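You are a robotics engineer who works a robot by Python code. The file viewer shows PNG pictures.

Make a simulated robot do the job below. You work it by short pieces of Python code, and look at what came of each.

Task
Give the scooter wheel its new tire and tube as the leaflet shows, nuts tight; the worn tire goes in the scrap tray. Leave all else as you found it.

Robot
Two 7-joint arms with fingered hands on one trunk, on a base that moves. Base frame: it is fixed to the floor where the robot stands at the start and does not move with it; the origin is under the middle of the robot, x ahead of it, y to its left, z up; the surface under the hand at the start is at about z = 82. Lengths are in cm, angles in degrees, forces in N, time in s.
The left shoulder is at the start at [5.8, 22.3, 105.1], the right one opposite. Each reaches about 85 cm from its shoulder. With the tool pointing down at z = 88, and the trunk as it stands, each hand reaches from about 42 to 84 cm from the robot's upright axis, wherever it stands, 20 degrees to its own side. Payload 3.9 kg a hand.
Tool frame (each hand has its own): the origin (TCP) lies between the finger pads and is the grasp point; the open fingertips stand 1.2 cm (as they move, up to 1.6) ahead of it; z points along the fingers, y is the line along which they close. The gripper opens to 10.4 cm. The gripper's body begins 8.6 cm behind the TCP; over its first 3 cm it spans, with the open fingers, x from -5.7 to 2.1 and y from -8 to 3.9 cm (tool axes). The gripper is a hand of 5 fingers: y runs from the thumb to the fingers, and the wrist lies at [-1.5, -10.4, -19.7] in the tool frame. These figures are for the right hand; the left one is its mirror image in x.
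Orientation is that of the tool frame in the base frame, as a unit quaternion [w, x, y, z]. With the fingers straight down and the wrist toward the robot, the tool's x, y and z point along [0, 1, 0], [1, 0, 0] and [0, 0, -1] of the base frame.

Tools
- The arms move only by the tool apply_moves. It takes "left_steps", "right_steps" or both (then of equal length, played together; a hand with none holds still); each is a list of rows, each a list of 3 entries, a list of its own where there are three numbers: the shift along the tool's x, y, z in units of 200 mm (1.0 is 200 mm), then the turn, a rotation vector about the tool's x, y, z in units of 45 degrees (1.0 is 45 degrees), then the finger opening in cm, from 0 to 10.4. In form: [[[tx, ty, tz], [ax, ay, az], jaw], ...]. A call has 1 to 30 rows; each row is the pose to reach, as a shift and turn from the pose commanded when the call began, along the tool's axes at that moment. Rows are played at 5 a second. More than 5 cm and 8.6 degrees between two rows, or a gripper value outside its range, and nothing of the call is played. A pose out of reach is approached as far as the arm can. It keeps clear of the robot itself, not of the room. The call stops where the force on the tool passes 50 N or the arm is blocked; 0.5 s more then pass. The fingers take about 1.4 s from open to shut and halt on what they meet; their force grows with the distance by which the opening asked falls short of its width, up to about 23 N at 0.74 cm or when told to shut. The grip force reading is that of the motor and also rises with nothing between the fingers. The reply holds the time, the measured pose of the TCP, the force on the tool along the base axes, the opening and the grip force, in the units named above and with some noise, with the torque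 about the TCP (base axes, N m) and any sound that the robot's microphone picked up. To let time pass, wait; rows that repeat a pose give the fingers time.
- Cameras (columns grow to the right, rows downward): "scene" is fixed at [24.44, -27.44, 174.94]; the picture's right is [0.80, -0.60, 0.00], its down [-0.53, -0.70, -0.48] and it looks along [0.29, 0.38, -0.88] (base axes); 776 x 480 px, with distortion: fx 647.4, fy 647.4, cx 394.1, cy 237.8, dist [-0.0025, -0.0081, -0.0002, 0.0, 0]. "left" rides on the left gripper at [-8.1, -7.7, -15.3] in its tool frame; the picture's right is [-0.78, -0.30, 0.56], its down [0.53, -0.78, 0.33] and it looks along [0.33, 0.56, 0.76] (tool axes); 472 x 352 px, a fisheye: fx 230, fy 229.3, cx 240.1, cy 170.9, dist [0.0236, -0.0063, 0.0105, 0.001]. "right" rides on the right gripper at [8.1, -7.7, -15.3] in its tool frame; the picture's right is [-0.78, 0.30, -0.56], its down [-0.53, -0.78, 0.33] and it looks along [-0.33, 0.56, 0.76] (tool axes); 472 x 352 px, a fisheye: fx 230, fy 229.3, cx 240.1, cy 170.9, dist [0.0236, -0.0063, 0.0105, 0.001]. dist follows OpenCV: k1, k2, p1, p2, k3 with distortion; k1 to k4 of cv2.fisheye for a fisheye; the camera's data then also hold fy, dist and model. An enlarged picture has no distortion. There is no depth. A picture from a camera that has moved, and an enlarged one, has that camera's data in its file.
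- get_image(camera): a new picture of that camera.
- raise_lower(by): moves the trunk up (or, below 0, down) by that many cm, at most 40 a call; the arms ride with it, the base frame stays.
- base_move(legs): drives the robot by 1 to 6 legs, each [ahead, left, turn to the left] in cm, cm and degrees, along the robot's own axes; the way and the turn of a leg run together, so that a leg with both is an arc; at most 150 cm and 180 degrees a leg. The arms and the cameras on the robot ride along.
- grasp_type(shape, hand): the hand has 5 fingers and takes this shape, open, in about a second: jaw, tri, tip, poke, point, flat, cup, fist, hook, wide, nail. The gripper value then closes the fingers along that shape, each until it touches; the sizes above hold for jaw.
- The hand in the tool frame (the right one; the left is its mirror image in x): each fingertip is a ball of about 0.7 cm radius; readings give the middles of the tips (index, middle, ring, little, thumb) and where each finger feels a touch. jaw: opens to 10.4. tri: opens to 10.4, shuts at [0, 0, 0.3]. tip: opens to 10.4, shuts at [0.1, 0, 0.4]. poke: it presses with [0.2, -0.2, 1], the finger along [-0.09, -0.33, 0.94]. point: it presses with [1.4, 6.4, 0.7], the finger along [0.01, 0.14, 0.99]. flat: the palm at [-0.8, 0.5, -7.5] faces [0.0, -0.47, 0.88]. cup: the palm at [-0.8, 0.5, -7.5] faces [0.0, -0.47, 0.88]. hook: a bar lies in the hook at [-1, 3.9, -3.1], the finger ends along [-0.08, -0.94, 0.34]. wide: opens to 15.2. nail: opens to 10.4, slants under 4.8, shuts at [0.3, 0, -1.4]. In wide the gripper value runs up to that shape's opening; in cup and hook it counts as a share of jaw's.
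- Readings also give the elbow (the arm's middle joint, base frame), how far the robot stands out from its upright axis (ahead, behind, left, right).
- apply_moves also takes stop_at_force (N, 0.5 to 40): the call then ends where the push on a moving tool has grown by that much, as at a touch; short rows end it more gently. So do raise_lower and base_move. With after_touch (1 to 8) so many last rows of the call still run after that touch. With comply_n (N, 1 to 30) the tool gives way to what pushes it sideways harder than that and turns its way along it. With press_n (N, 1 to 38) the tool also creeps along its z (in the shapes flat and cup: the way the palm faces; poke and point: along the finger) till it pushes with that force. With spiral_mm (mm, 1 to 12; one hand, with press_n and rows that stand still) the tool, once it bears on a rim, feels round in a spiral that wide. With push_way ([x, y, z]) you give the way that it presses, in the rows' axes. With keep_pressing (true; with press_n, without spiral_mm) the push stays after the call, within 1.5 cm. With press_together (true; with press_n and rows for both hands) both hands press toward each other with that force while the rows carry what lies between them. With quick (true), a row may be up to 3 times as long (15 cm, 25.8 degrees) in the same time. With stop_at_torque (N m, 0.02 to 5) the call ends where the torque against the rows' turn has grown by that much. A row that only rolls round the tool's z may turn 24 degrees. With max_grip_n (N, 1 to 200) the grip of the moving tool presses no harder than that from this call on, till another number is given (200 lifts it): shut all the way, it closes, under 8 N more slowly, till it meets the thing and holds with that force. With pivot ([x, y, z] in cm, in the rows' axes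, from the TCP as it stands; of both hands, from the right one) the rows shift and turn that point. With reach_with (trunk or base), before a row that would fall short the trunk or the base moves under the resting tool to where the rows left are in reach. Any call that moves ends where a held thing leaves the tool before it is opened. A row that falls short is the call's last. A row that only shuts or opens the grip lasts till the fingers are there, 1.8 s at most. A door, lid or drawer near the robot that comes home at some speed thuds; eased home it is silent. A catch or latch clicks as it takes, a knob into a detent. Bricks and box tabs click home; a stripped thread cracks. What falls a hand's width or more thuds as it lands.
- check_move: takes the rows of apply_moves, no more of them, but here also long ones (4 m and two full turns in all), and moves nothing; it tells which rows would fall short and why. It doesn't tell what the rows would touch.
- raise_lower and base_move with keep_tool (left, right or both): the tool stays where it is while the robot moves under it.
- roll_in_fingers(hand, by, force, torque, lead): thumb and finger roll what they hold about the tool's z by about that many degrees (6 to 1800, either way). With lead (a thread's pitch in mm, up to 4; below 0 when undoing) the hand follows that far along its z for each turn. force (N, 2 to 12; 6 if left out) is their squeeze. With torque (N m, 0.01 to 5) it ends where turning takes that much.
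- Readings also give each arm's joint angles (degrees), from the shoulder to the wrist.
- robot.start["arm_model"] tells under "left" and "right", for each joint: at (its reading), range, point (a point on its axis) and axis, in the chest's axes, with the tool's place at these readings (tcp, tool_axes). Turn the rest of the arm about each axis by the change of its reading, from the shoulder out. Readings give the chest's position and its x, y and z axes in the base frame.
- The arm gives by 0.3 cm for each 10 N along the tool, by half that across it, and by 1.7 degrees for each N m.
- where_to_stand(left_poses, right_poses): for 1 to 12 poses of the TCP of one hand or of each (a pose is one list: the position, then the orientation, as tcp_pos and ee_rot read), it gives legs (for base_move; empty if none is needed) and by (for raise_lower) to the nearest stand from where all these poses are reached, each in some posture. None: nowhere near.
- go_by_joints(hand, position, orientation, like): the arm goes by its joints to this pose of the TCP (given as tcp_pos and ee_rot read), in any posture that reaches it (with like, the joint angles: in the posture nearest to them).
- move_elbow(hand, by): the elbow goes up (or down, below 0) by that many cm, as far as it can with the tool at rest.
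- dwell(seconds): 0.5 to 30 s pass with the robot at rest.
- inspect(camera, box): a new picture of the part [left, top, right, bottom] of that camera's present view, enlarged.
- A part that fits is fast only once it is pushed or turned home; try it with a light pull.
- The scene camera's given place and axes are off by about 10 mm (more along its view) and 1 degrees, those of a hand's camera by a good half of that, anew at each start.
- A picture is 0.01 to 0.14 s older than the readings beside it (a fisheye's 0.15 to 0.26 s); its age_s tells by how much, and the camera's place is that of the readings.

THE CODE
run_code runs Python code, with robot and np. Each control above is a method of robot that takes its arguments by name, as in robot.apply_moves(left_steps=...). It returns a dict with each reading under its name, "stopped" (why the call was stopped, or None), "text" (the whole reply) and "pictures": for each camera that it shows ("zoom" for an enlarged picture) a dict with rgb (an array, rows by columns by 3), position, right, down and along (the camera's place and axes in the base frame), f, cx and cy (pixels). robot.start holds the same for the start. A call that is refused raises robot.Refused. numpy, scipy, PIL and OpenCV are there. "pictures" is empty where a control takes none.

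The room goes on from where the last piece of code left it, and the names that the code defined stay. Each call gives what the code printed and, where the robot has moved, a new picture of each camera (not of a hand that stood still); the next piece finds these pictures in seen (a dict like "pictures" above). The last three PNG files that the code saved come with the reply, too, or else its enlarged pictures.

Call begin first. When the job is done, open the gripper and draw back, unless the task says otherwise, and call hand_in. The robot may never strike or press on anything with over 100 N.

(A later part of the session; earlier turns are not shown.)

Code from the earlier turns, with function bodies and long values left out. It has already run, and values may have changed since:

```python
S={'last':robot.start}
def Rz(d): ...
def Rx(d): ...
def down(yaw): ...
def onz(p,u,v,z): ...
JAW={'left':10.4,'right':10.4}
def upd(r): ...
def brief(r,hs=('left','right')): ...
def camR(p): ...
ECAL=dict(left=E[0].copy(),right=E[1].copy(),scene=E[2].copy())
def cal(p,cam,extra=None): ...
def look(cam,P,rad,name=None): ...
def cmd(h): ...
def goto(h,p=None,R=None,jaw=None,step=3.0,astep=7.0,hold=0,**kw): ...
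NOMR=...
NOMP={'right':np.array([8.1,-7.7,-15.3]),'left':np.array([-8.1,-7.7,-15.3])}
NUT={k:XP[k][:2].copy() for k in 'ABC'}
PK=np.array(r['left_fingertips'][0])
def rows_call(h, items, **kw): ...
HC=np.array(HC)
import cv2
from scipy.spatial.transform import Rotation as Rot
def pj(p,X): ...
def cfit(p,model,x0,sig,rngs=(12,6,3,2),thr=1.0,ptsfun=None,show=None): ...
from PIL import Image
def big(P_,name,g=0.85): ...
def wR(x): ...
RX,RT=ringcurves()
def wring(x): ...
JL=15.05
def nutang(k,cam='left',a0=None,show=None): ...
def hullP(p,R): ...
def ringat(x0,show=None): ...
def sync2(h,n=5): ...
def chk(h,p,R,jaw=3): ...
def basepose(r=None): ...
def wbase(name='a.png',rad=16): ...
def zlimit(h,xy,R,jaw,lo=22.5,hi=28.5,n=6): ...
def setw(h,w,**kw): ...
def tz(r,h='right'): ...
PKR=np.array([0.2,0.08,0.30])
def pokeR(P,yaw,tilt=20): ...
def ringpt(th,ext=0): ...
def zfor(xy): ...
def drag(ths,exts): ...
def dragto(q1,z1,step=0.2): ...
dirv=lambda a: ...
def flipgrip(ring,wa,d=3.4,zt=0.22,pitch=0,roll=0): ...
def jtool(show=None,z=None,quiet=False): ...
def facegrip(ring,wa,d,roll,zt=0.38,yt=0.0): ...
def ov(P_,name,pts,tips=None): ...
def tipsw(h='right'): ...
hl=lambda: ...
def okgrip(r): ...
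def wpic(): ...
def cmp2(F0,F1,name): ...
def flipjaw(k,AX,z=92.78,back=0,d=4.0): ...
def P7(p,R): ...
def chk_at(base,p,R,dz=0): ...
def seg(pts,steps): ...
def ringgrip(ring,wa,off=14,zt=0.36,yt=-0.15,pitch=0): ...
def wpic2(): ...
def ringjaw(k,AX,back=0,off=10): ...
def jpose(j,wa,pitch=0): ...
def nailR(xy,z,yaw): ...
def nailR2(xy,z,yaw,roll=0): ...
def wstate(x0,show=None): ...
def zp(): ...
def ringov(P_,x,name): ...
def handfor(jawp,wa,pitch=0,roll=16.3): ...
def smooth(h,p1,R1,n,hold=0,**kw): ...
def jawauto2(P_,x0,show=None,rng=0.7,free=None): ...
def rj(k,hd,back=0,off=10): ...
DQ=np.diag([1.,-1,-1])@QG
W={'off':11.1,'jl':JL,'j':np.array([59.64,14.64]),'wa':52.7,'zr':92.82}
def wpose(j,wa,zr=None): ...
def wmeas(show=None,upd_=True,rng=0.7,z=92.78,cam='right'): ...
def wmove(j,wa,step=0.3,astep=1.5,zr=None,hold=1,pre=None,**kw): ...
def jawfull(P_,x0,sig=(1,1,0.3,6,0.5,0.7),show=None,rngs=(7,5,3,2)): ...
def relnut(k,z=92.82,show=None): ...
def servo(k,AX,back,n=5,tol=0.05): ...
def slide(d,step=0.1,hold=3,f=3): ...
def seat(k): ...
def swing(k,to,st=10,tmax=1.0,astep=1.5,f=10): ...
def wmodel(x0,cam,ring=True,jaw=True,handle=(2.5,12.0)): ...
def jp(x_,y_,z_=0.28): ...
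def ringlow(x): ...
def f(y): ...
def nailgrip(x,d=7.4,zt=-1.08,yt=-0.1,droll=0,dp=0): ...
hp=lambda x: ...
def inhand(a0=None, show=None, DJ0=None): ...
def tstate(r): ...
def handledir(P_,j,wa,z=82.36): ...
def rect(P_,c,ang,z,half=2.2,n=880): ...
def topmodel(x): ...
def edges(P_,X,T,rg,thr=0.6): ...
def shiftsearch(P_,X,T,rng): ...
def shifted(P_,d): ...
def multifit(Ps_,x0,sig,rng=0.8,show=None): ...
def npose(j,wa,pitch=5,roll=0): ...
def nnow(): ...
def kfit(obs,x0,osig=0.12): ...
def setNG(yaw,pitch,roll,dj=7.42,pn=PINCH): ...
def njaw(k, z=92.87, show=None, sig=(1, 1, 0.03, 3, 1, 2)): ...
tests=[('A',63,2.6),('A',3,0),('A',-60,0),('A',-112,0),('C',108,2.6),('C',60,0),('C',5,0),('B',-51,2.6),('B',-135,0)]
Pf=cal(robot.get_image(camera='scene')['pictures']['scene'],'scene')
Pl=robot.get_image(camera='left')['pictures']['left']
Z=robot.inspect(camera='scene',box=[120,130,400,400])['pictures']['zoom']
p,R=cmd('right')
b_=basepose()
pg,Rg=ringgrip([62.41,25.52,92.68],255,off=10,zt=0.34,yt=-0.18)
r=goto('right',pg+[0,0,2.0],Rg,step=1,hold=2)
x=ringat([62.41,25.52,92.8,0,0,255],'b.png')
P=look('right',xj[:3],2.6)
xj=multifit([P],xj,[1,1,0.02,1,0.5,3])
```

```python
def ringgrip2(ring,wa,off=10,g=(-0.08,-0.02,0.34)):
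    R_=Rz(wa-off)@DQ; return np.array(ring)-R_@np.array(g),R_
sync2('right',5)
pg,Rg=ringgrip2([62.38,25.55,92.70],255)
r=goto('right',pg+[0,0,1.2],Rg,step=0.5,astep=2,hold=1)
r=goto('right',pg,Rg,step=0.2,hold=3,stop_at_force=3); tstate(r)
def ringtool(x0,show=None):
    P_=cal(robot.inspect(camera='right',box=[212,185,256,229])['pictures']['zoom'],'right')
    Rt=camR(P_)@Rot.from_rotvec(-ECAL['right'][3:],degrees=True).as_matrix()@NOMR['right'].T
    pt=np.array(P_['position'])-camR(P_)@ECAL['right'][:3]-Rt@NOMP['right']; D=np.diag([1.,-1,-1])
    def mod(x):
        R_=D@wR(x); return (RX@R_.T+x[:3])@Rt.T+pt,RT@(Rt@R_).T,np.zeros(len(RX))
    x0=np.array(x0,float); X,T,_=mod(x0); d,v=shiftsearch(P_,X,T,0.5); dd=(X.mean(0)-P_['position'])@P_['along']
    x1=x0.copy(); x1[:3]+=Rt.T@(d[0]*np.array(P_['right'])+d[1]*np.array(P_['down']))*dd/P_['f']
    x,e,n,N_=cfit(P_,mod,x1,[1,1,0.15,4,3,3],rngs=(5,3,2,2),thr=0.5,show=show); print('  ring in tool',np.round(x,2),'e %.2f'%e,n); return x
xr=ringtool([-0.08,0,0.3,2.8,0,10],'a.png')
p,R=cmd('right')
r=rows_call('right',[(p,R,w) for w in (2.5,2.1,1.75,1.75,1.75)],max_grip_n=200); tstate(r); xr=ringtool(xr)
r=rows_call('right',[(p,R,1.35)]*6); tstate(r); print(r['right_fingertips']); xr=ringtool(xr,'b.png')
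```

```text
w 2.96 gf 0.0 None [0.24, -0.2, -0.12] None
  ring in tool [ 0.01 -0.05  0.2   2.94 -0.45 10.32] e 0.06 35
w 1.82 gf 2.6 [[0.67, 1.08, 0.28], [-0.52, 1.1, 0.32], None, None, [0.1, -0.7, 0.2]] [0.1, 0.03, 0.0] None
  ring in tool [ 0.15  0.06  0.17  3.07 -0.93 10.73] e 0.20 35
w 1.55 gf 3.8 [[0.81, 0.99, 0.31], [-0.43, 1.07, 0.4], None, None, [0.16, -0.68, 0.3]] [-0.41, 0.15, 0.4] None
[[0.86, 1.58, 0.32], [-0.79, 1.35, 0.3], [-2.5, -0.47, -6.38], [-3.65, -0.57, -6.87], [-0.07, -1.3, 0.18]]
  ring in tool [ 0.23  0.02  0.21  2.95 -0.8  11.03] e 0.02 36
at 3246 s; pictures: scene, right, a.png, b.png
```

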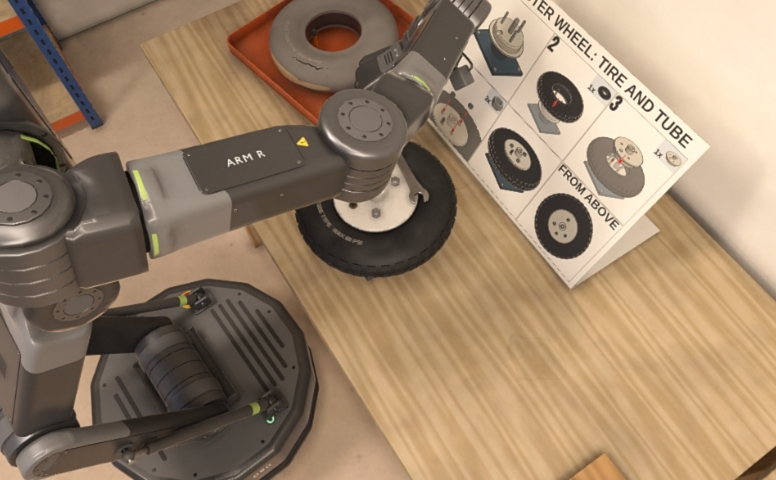

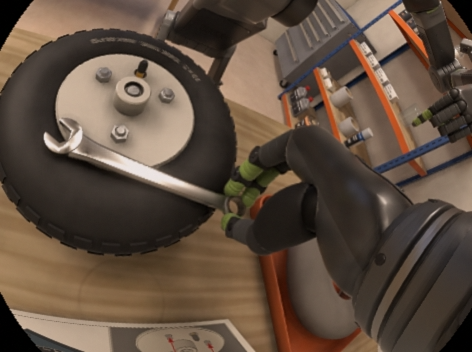

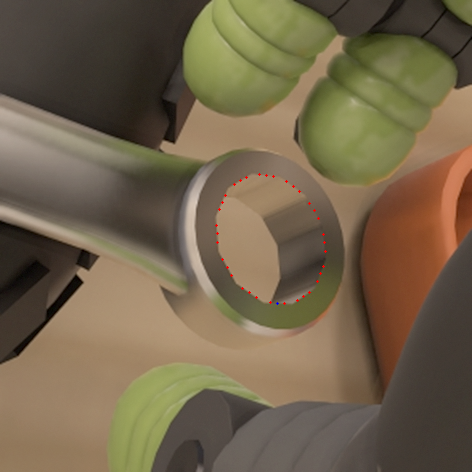

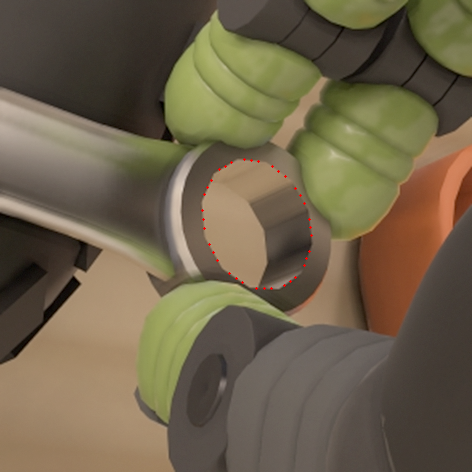

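```python
GR=np.array([0.22,0.03,0.33]); W.update(j=np.array([58.4,11.1]),wa=255,off=11,jl=JL,zr=92.82)
def wmeas(show=None,z=92.78,**kw):
    P_=look('right',[*W['j'],92.9],2.6); x_=multifit([P_],[*W['j'],z,0,0,W['wa']],[1,1,0.02,1,0.5,2],rng=0.8,show=show)
    p_,R_=cmd('right'); rg_=p_+R_@GR; v=x_[:2]-rg_[:2]; wa_=np.degrees(np.arctan2(v[1],v[0])); Rh=R_@DQ.T; ha=np.degrees(np.arctan2(Rh[1,0],Rh[0,0]))
    off=(wa_-ha+180)%360-180; print('   wa %.1f off %.2f jl %.2f r %.2f'%(wa_%360,off,np.linalg.norm(v),np.linalg.norm(x_[:2]-HC[:2])))
    W.update(off=off,jl=np.linalg.norm(v),j=x_[:2].copy(),wa=W['wa']+(wa_-W['wa']+180)%360-180); return x_
wmeas()
def chord(th,r_=6.1,phi=117): return HC[:2]+r_*dirv(th),th+phi+180
r=wmove(*chord(-42),step=0.2,hold=2); wmeas(); xr=ringtool(xr)
for th in (-57,-72,-57,-42):
    r=wmove(*chord(th),step=0.3,astep=1.5); xr=ringtool(xr)
wmeas()
```

```text
multi [ 58.46  10.65  92.77  -0.74  -3.26 256.65] ['e 0.48 n 60']
   wa 255.6 off 10.64 jl 15.12 r 6.93
  w 1.59 gf 5.5 F [0.33, 0.05, -0.09] [[0.82, 0.99, 0.42], [-0.48, 1.09, 0.29], None, None, [0.23, -0.79, 0.32]] J [110.2, -103.4, -121.0] []
multi [ 58.79  11.52  92.77   3.49  -0.43 253.4 ] ['e 0.71 n 32']
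   wa 257.4 off 13.05 jl 14.97 r 6.60
  ring in tool [ 0.22 -0.01  0.23  2.24 -0.36 14.25] e 0.03 36
  w 1.01 gf 0.2 F [-0.5, 0.4, -0.3] [[0.78, 0.9, 0.44], [-0.59, 0.78, 0.39], None, None, [0.18, -0.71, 0.41]] J [113.9, -97.2, -112.6] []
  ring in tool [ 0.21 -0.03  0.29  1.32 -0.67 14.36] e 0.04 34
  w 1.0 gf 0.4 F [0.1, -0.1, 1.3] [[0.82, 0.91, 0.38], [-0.3, 0.89, 0.42], None, None, [0.13, -0.86, 0.41]] J [114.5, -91.6, -103.8] []
  ring in tool [ 0.22 -0.06  0.32  1.24 -0.63 11.74] e 0.08 36
  w 0.98 gf 0.3 F [0.0, 0.7, -0.8] [[0.83, 0.85, 0.5], None, None, None, [0.2, -0.89, 0.33]] J [111.9, -97.8, -112.0] []
  ring in tool [ 0.38 -0.12  0.3   3.19 -0.76 17.95] e 0.13 34
STOPPED stopped in row 11 (right hand): the held thing left the tool; the commanded pose is now the measured one
  w 1.36 gf 0.2 F [0.3, 1.6, 0.6] [None, None, None, None, [0.7, -1.37, 0.33]] J [111.3, -101.6, -118.5] []
  ring in tool [-0.07 -0.3   0.28  6.83 -0.02 20.78] e 0.55 15
multi [ 58.49  11.31  92.78   0.08   0.02 254.98] ['e 0.36 n 17']
   wa 255.7 off 14.56 jl 14.95 r 6.50
at 3258 s; pictures: scene, right, 5542_zoom.png, 5547_zoom.png, 5549_zoom.png
```

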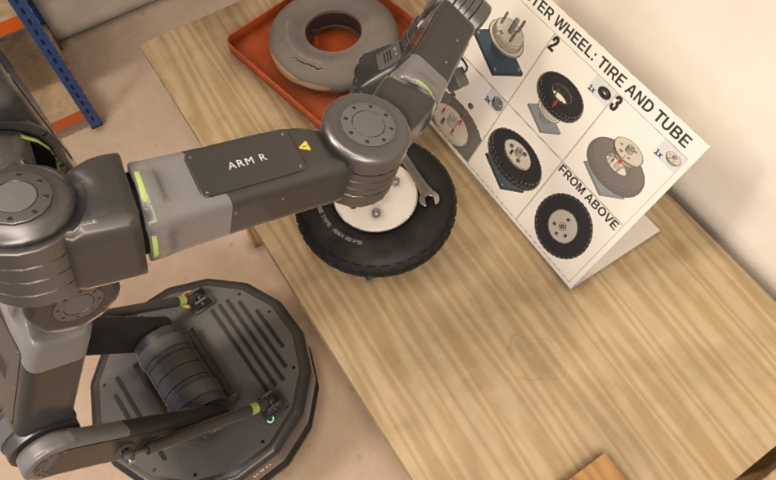

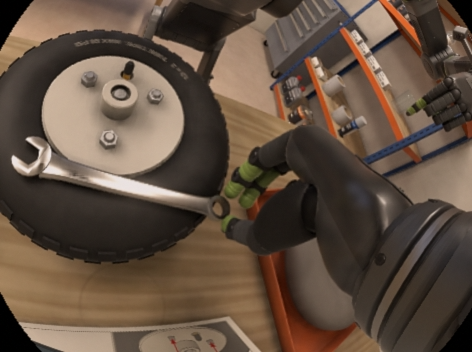

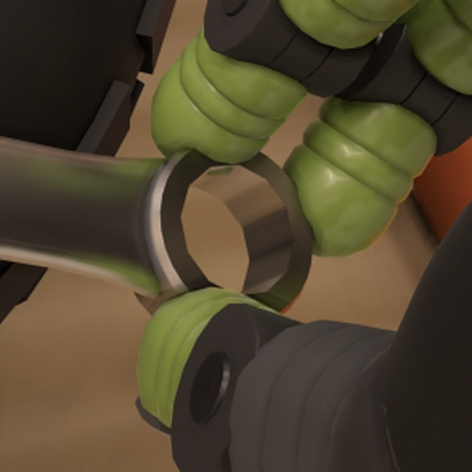

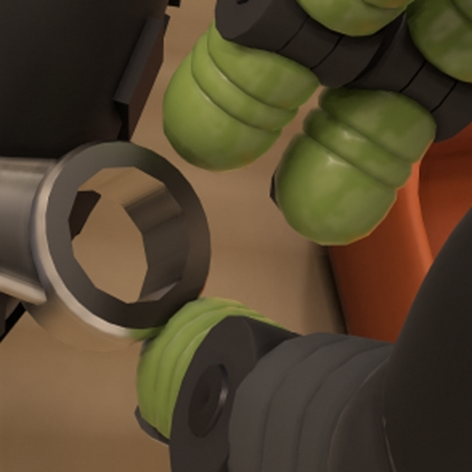

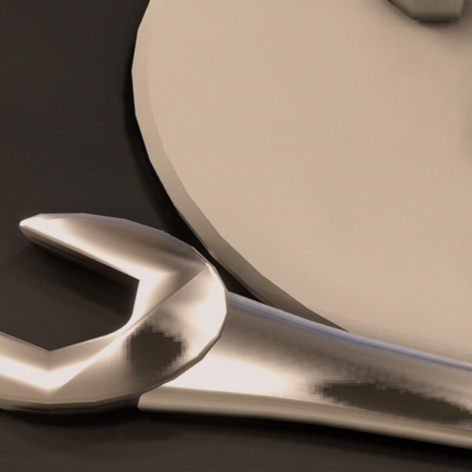

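```python
sync2('right',3); p,R=cmd('right')
r=rows_call('right',[(p,R,w) for w in (1.9,2.4,2.9,3.2,3.2)]); tstate(r)
r=goto('right',p+[0,0,1.5],R,step=0.3); r=goto('right',p+[0,0,4],R,step=1,hold=1)
x=ringat([62.3,24.7,92.7,0,0,260],'b.png')
j0=x[:2]+JL*dirv(x[5]); P=look('right',[*j0,92.7],4); xj=multifit([P],[*j0,92.65,0,0,x[5]],[1,1,0.05,3,1,3],rng=1.2,show='a.png'); print(np.degrees(np.arctan2(*(xj[:2]-x[:2])[::-1]))%360,np.linalg.norm(xj[:2]-x[:2]),np.linalg.norm(xj[:2]-HC[:2]))
Ps=look('scene',[60,14,92.7],7); big(Ps,'c.png')
```

```text
w 3.19 gf 0.0 None [-0.03, 0.13, -0.12] None
ring [ 62.33  24.15  93.1    0.44  -0.6  259.55] e 0.02 35
multi [ 59.46   9.5   93.04  -3.64  -0.23 260.85] ['e 0.25 n 62']
258.93323193584223 14.92649341242467 8.457144092167853
at 3262 s; pictures: scene, right, b.png, a.png, c.png
```

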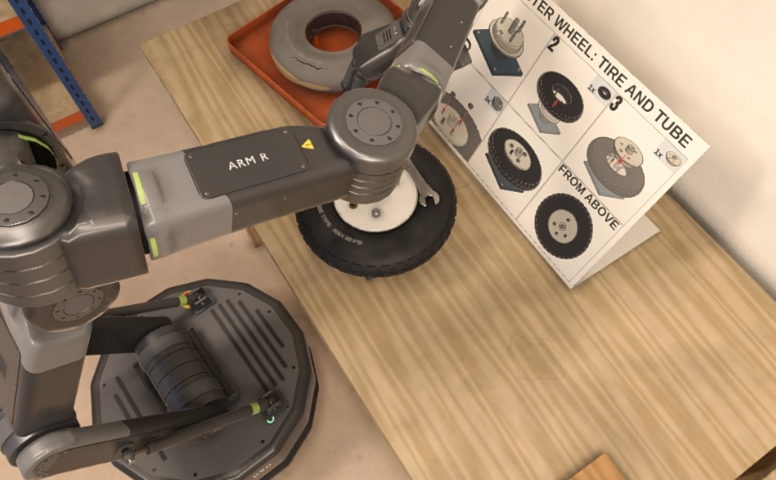

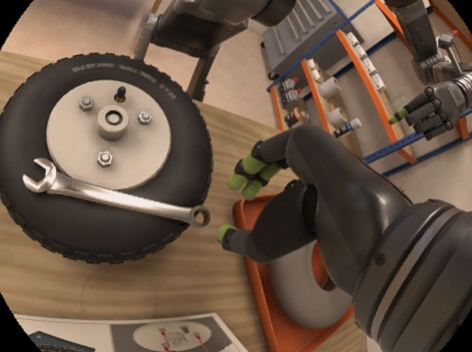

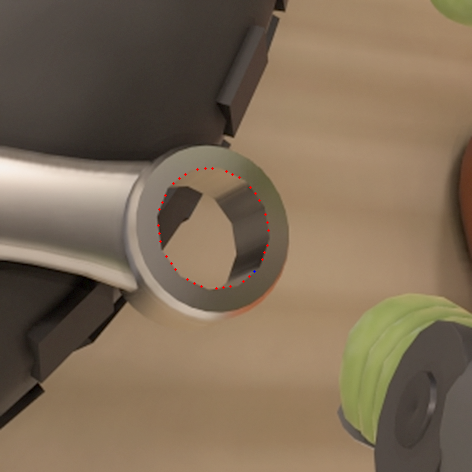

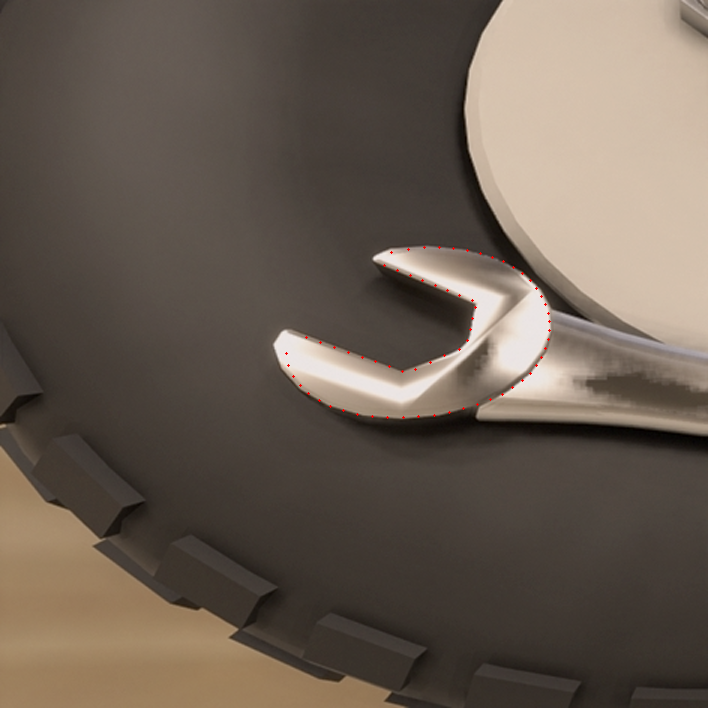

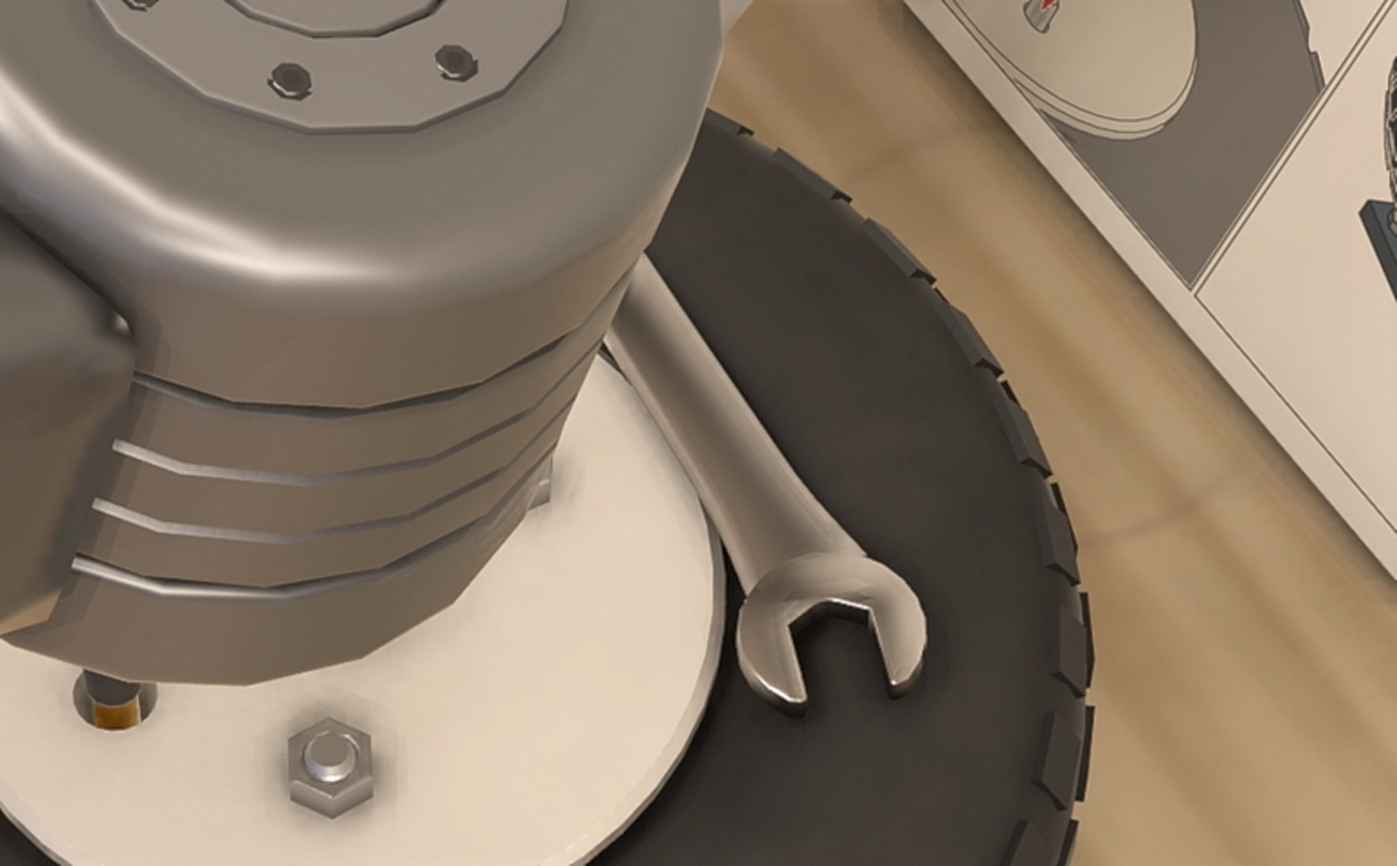

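```python
YW={'left':-90.,'right':70.}
def fpose(h,P,yaw=None,tilt=20):
    R_=down(YW[h] if yaw is None else yaw)@Rx(-tilt); return np.array(P,float)-R_@(PKR if h=='right' else np.array(PK)),R_
def hull2(h,p,R):
    H=hullP(np.zeros(3),np.eye(3)); 
    if h=='right': H=H*[-1,1,1]
    return H@R.T+p
from scipy.spatial.distance import cdist
def gap(a,b): return cdist(hull2('left',*a),hull2('right',*b)).min()
def leafgap(H): return min((71.2+(q[1]+11.6)*0.044+(q[2]-82)*0.62-q[0]) for q in H if -16<q[1]<33 and q[2]<111) if any(-16<q[1]<33 and q[2]<111 for q in H) else 99
NC=np.array(NUT['C'][:2])
cases=[((59.4,9.4),259),((59.5,17),275),((54,21.7),285),(NC-2.5*dirv(273),288),(NC,240),(NC,188),((57,20.5),160)]
for yl in (-70,-95):
  for j,wa in cases:
    j=np.array(j); a=fpose('left',[*(j-JL*dirv(wa)),93.24],yl); b=fpose('right',[*(j-1.4*dirv(wa)),93.7])
    print(yl,np.round(j,1),wa,'L',chk('left',*a,0)[:12],'R',chk('right',*b,0)[:12] if yl==-70 else '','gap %.1f'%gap(a,b),'leaf %.1f'%leafgap(hull2('left',*a)))
```

```text
-70 [59.4  9.4] 259 L OK R OK gap 8.8 leaf 15.1
-70 [59.5 17. ] 275 L OK R OK gap 8.7 leaf 19.6
-70 [54.  21.7] 285 L OK R OK gap 8.9 leaf 99.0
-70 [51.9 21.4] 288 L OK R OK gap 9.0 leaf 99.0
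-70 [52.  18.9] 240 L OK R OK gap 8.7 leaf 18.2
-70 [52.  18.9] 188 L T-5.0 R OK gap 5.6 leaf 10.3
-70 [57.  20.5] 160 L T-20.0 R OK gap 2.8 leaf 5.9
-95 [59.4  9.4] 259 L OK R  gap 9.3 leaf 13.3
-95 [59.5 17. ] 275 L OK R  gap 9.2 leaf 19.2
-95 [54.  21.7] 285 L OK R  gap 8.6 leaf 99.0
-95 [51.9 21.4] 288 L OK R  gap 8.3 leaf 99.0
-95 [52.  18.9] 240 L OK R  gap 9.2 leaf 17.8
-95 [52.  18.9] 188 L OK R  gap 5.0 leaf 8.5
-95 [57.  20.5] 160 L T-30.0 R  gap 5.0 leaf 4.1
at 3262 s; pictures: scene
```

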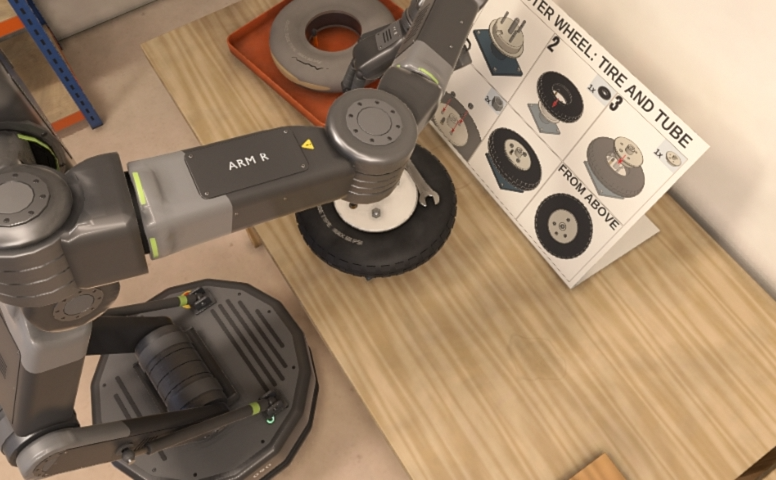

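```python
Q={'j':np.array([59.4,9.4]),'wa':259.0}; YW['left']=-90.
p,R=cmd('right'); r=goto('right',p+[0,0,3],R,step=1.5)
r=upd(robot.grasp_type(shape='poke',hand='right')); JAW['right']=0; sync2('right',3)
r=goto('right',*fpose('right',[*(Q['j']-1.4*dirv(Q['wa'])),98.5]),step=2,astep=6,jaw=0); print(r['stopped'])
r=goto('left',*fpose('left',[62.3,27,100]),step=2.5,astep=5,jaw=0,stop_at_force=8); print(r['stopped'])
r=upd(robot.raise_lower(by=-10,keep_tool='both')); print(r['stopped'],r['chest position']); sync2('left'); sync2('right')
r=goto('left',*fpose('left',[62.3,24.15,95.6]),step=1,hold=1); r=goto('right',*fpose('right',[*(Q['j']-1.4*dirv(Q['wa'])),95.8]),step=1,hold=1); brief(r)
print(r['left_fingertips'][0],r['right_fingertips'][0],r['left_elbow'],r['right_elbow'])
```

```text
None
None
None [12.7, 35.08, 116.08]
left pos [62.56 24.31 95.76] z [-0.002 -0.341 -0.94 ] yaw -90.0 F [0.2, -0.3, 0.5] T [0.02, 0.01, -0.02] w 0.0 gf 0.2 J [67.6, 14.5, -60.3, 81.1, 94.4, -59.5, -38.8]
right pos [59.95 10.59 95.98] z [ 0.117  0.321 -0.94 ] yaw 70.0 F [0.3, 0.4, 0.5] T [-0.03, 0.02, 0.0] w 0.01 gf 0.1 J [65.6, 71.8, -64.6, 101.0, 127.3, -52.5, -58.5]
t 3287.1 stopped None []
[-0.24, 0.12, 0.32] [0.27, 0.03, 0.29] [45.79, 64.34, 103.04] [27.74, -17.71, 110.97]
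at 3287 s; pictures: scene, right, left
```

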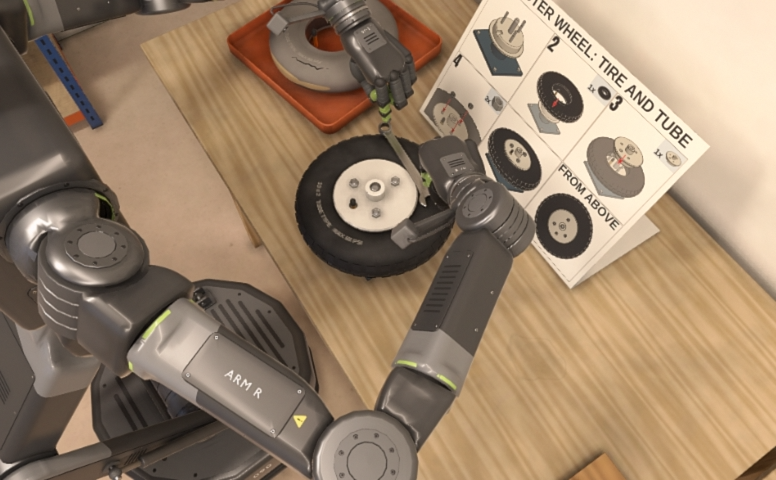

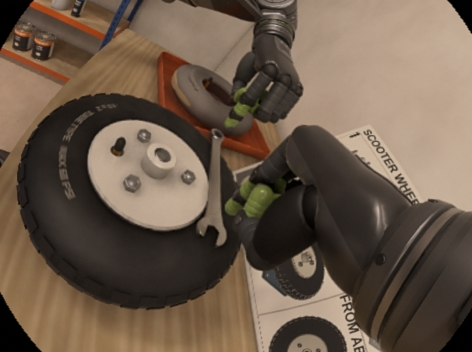

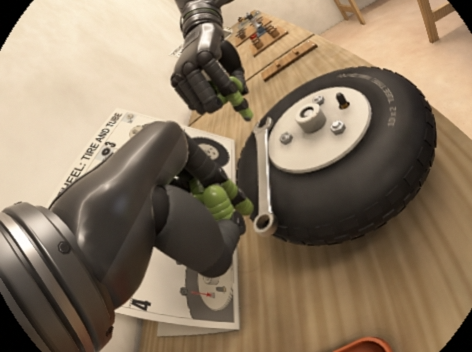

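```python
def ringcam(cam,x0,show=None,zs=0.03):
    P_=look(cam,np.array(x0[:3])+[0,0,.44],2.0); x0=np.array(x0,float); X,T,_=wring(x0); d,v=shiftsearch(P_,X,T,0.9)
    uv=pj(P_,x0[:3]+[0,0,.44])[0]+d; x1=x0.copy(); x1[:2]=onz(P_,*uv,x0[2]+.44)[:2]
    x,e,n,N_=cfit(P_,wring,x1,[1,1,zs,3,2,3],rngs=(5,3,2,2),thr=0.5,show=show); print('ring',cam,np.round(x,2),'e %.2f'%e,n); return x
xl=ringcam('left',[62.3,24.15,92.62,0,0,259],'a.png'); xs_=ringcam('scene',[62.3,24.15,92.62,0,0,259]); xr_=ringcam('right',[62.3,24.15,92.62,0,0,259])
P=look('right',[59.4,9.4,92.8],2.6); xj=multifit([P],[59.4,9.4,92.62,0,0,259],[1,1,0.03,2,1,2],rng=0.9)
r=goto('left',*fpose('left',[*xl[:2],94.05]),step=0.4,hold=2,stop_at_force=3); print(r['stopped'])
Pl=look('left',[*xl[:2],93.4],2.2); big(Pl,'a.png'); Pr=look('right',[*xl[:2],93.4],2.2); big(Pr,'b.png'); Ps=look('scene',[*xl[:2],93.4],2.2); big(Ps,'c.png')
```

```text
ring left [ 62.22  24.29  92.66   0.74  -0.7  259.17] e 0.23 36
ring scene [ 62.1   24.4   92.62   0.88   0.62 259.28] e 0.22 35
ring right [ 62.11  24.44  92.63   0.54  -0.03 259.33] e 0.05 36
multi [ 59.32   9.69  92.63   1.8    0.1  260.5 ] ['e 0.69 n 56']
None
at 3289 s; pictures: scene, left, a.png, b.png, c.png
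```

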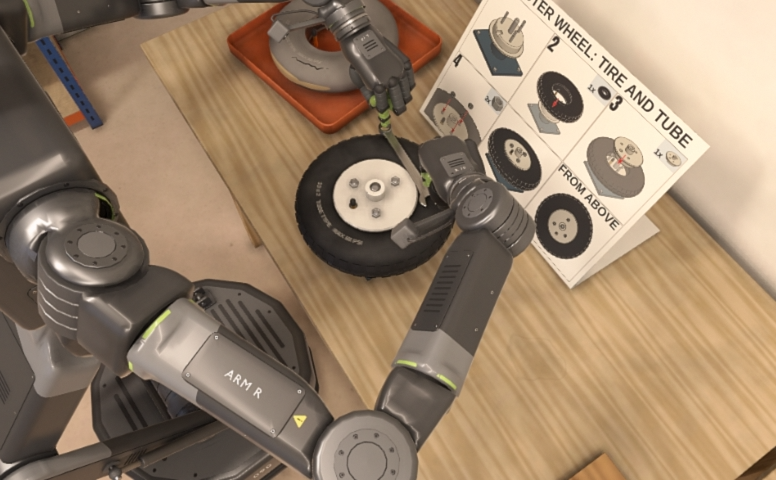

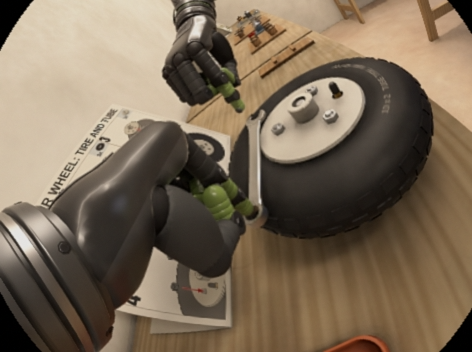

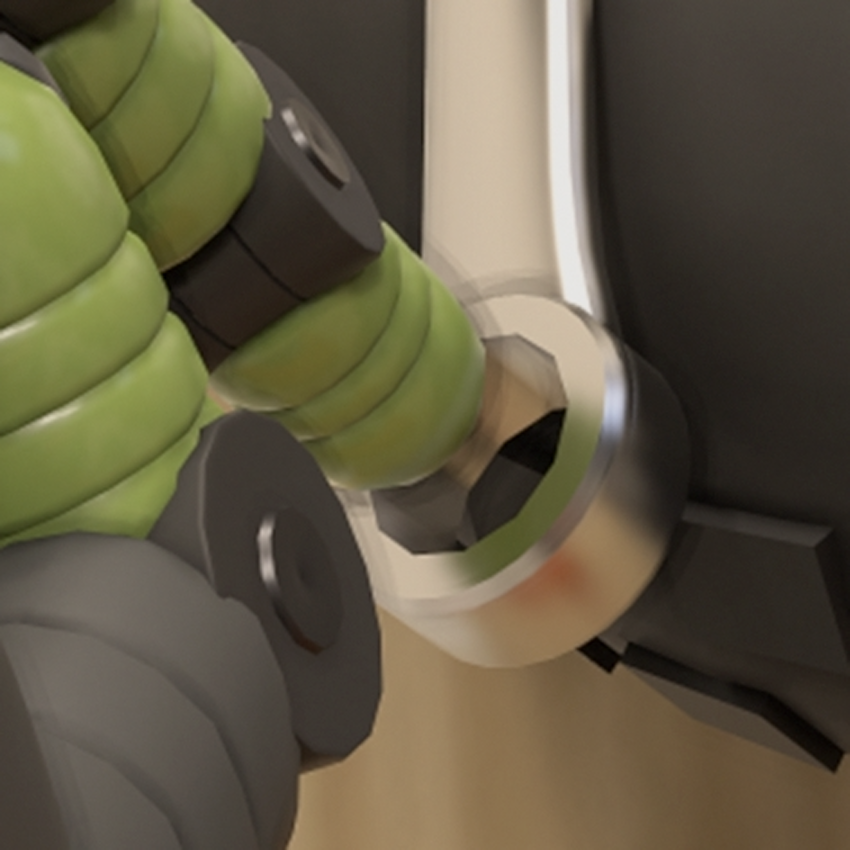

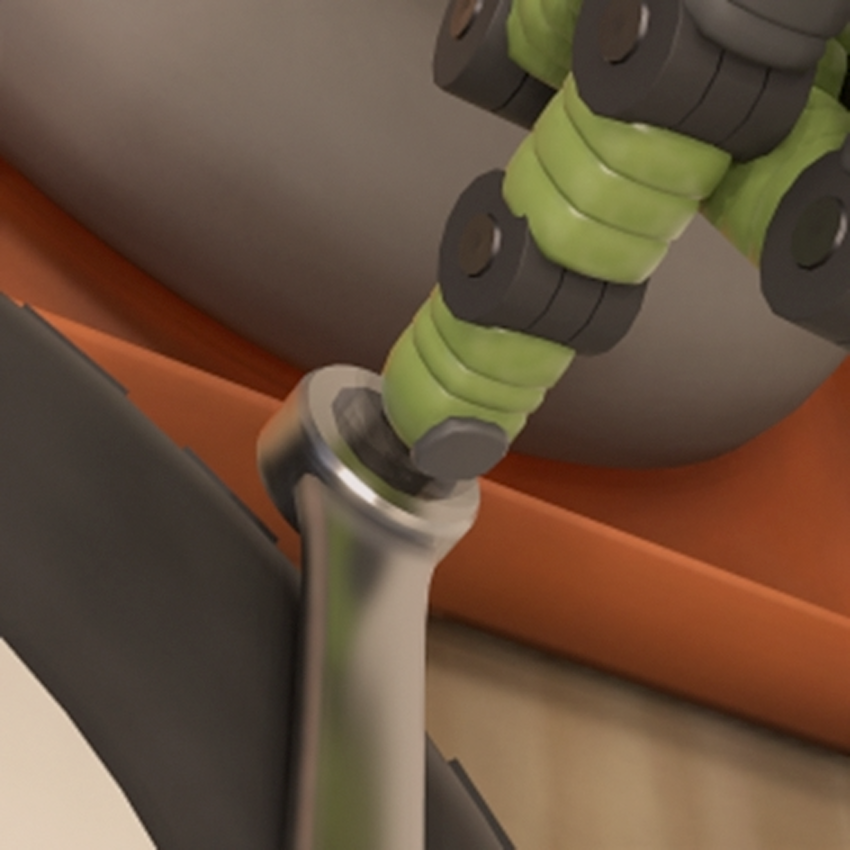

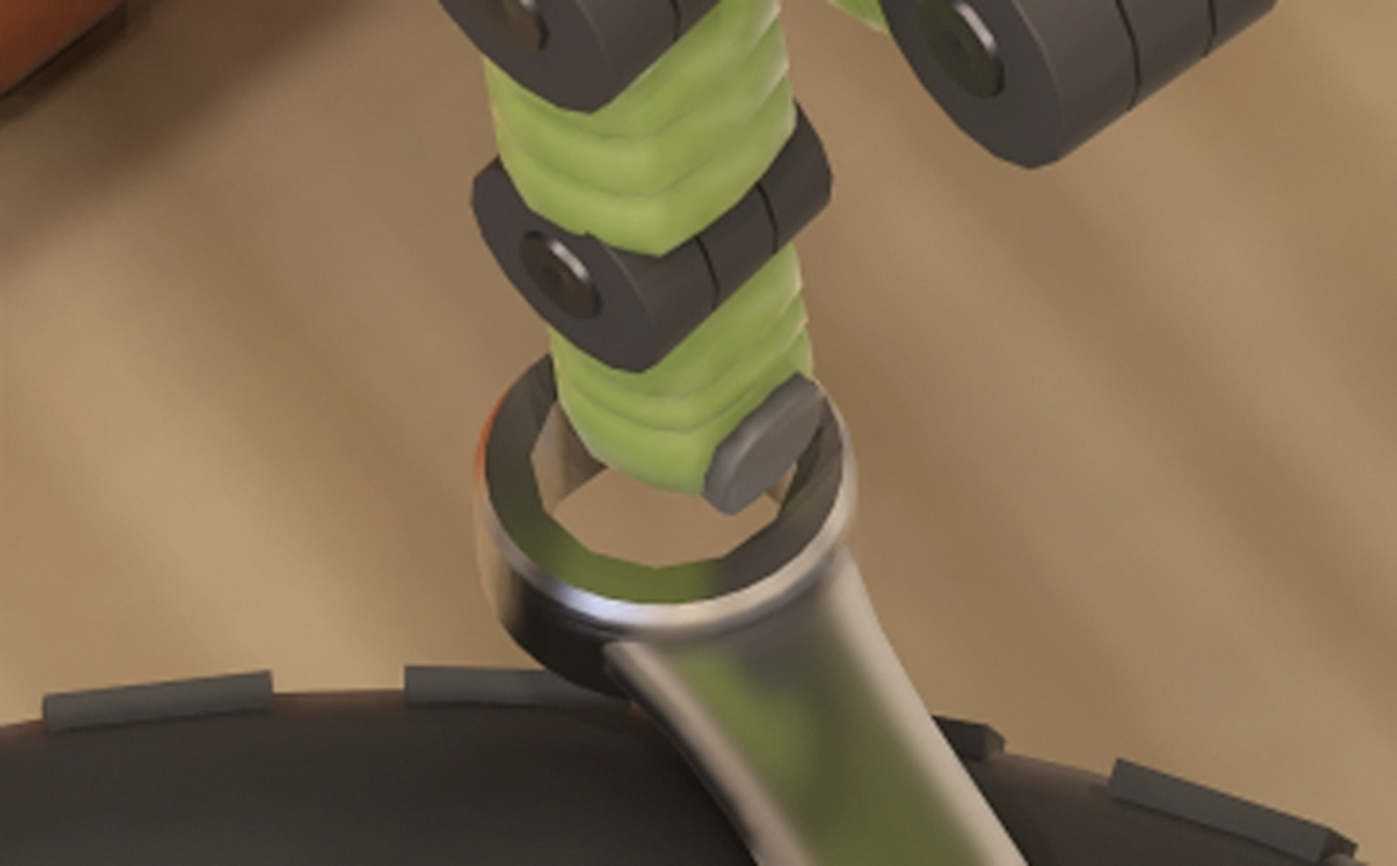

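```python
RG=xl[:2]+[-0.03,0.12]
for z in (93.5,93.3,93.15):
    r=goto('left',*fpose('left',[*RG,z]),step=0.1,hold=3,stop_at_force=3); print(z,r.get('left_mean force'),tz(r,'left'),r['stopped'])
Pl=look('left',[*xl[:2],93.2],2.2); big(Pl,'a.png'); Pr=look('right',[*xl[:2],93.2],2.2); big(Pr,'b.png')
P=look('right',[59.4,9.6,92.8],2.6); xj=multifit([P],xj,[1,1,0.03,2,1,2],rng=0.9); Ps=look('scene',[60,14,92.7],7); big(Ps,'c.png')
```

```text
93.5 [-0.22, -0.04, -0.1] None None
93.3 [0.19, 0.15, 0.68] [[-0.21, 0.34, 0.51], None, None, None, None] None
93.15 [0.52, 0.65, 1.04] [[-0.17, 0.16, 0.59], None, None, None, None] None
multi [ 59.55   9.62  92.7    2.44  -1.71 257.36] ['e 0.60 n 41']
at 3293 s; pictures: scene, left, a.png, b.png, c.png
```

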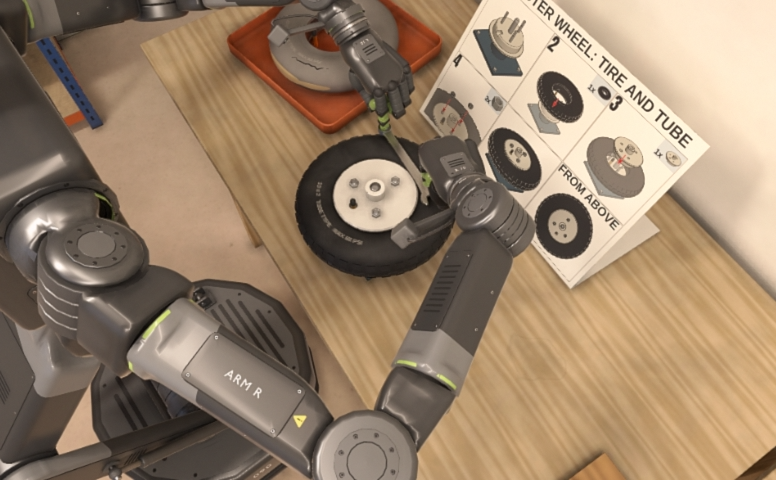

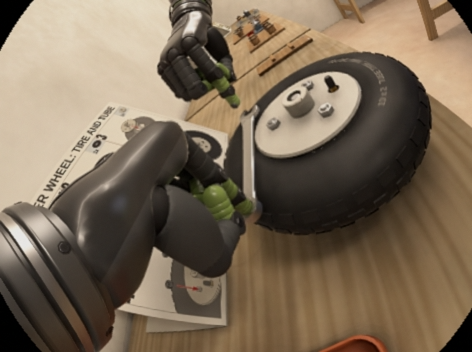

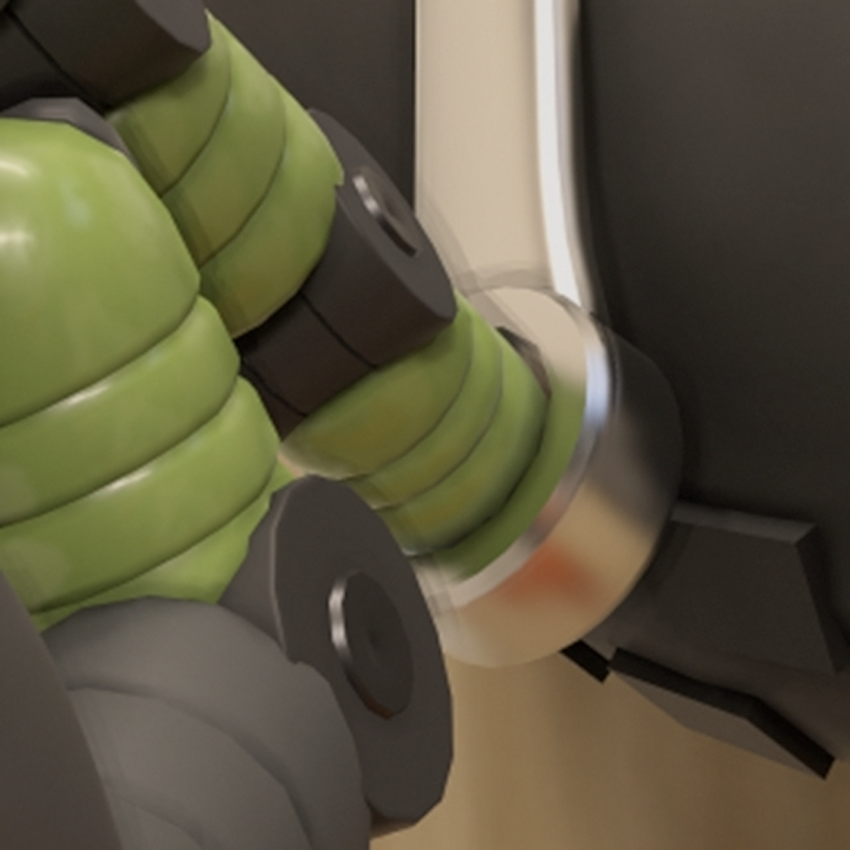

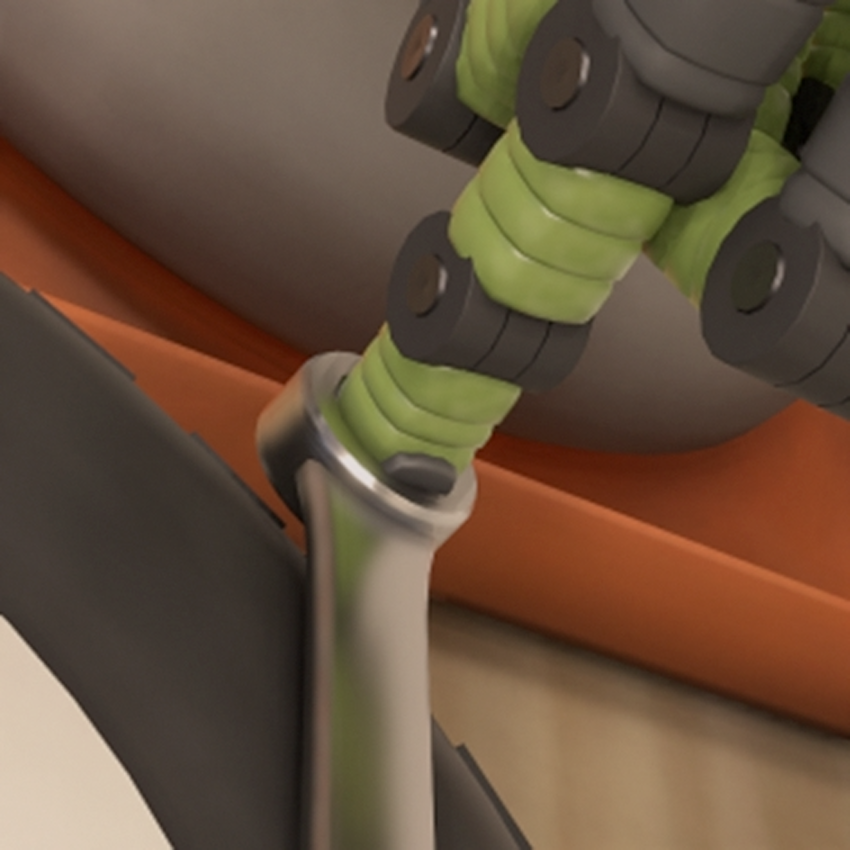

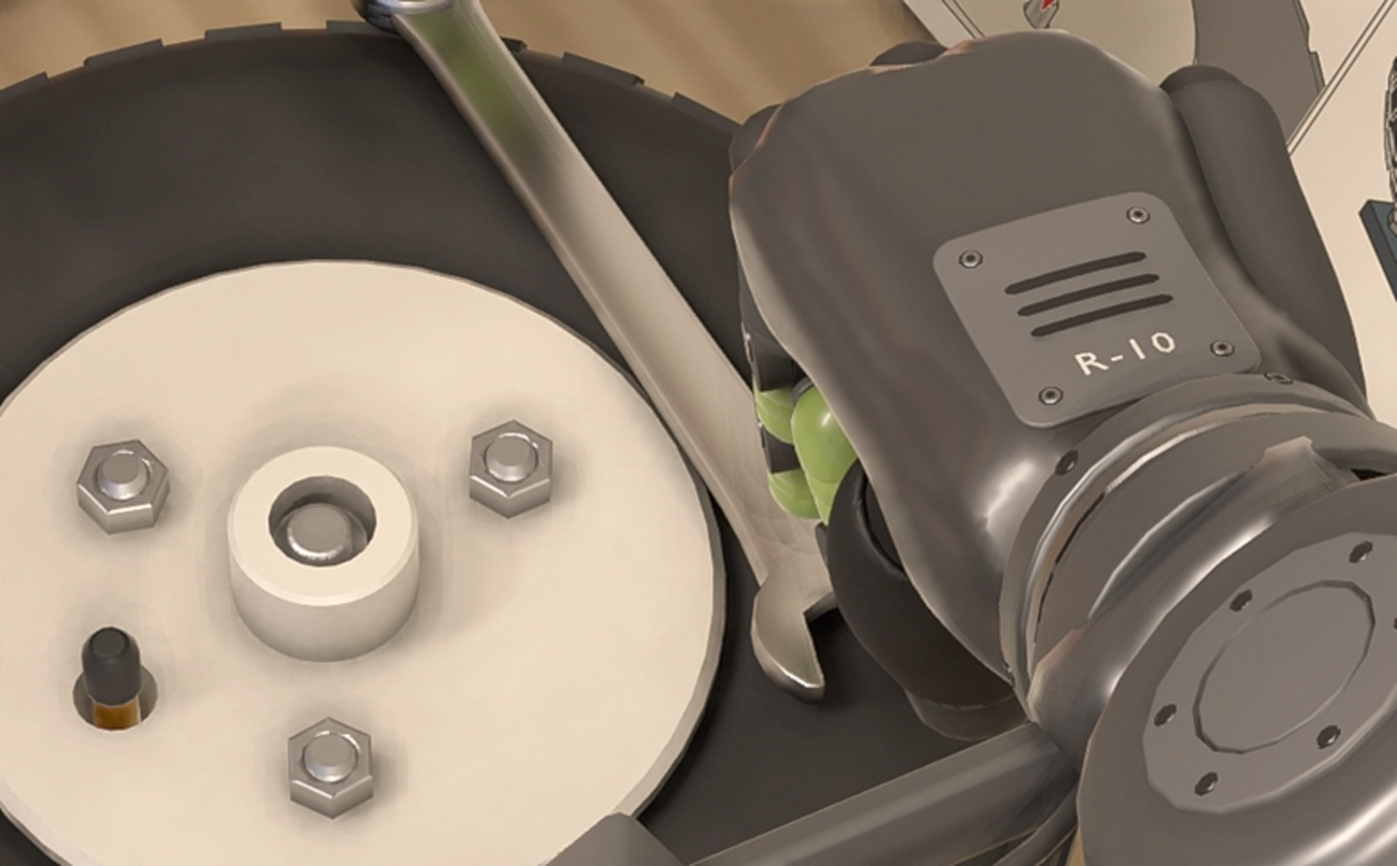

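```python
def jmeas(j,wa,z=92.78,show=None,cam='right',rng=1.0,sig=(1,1,0.03,2,1,2)):
    P_=look(cam,[*j,92.9],2.8); x_=multifit([P_],[*j,z,0,0,wa],sig,rng=rng,show=show); print('   r %.2f'%np.linalg.norm(x_[:2]-HC[:2])); return x_
RG=RG+[0.45,0.5]
r=goto('left',*fpose('left',[*RG,93.1]),step=0.1,hold=2,stop_at_force=4); print(r.get('left_mean force'),tz(r,'left'),r['stopped'])
P=look('right',[58.5,11,92.8],4.5); big(P,'a.png'); Ps=look('scene',[60,16,92.7],7); big(Ps,'c.png')
```

```text
[-0.2, -0.56, 0.47] [[-0.49, -0.81, 0.06], None, None, None, None] None
at 3296 s; pictures: scene, left, a.png, c.png
```

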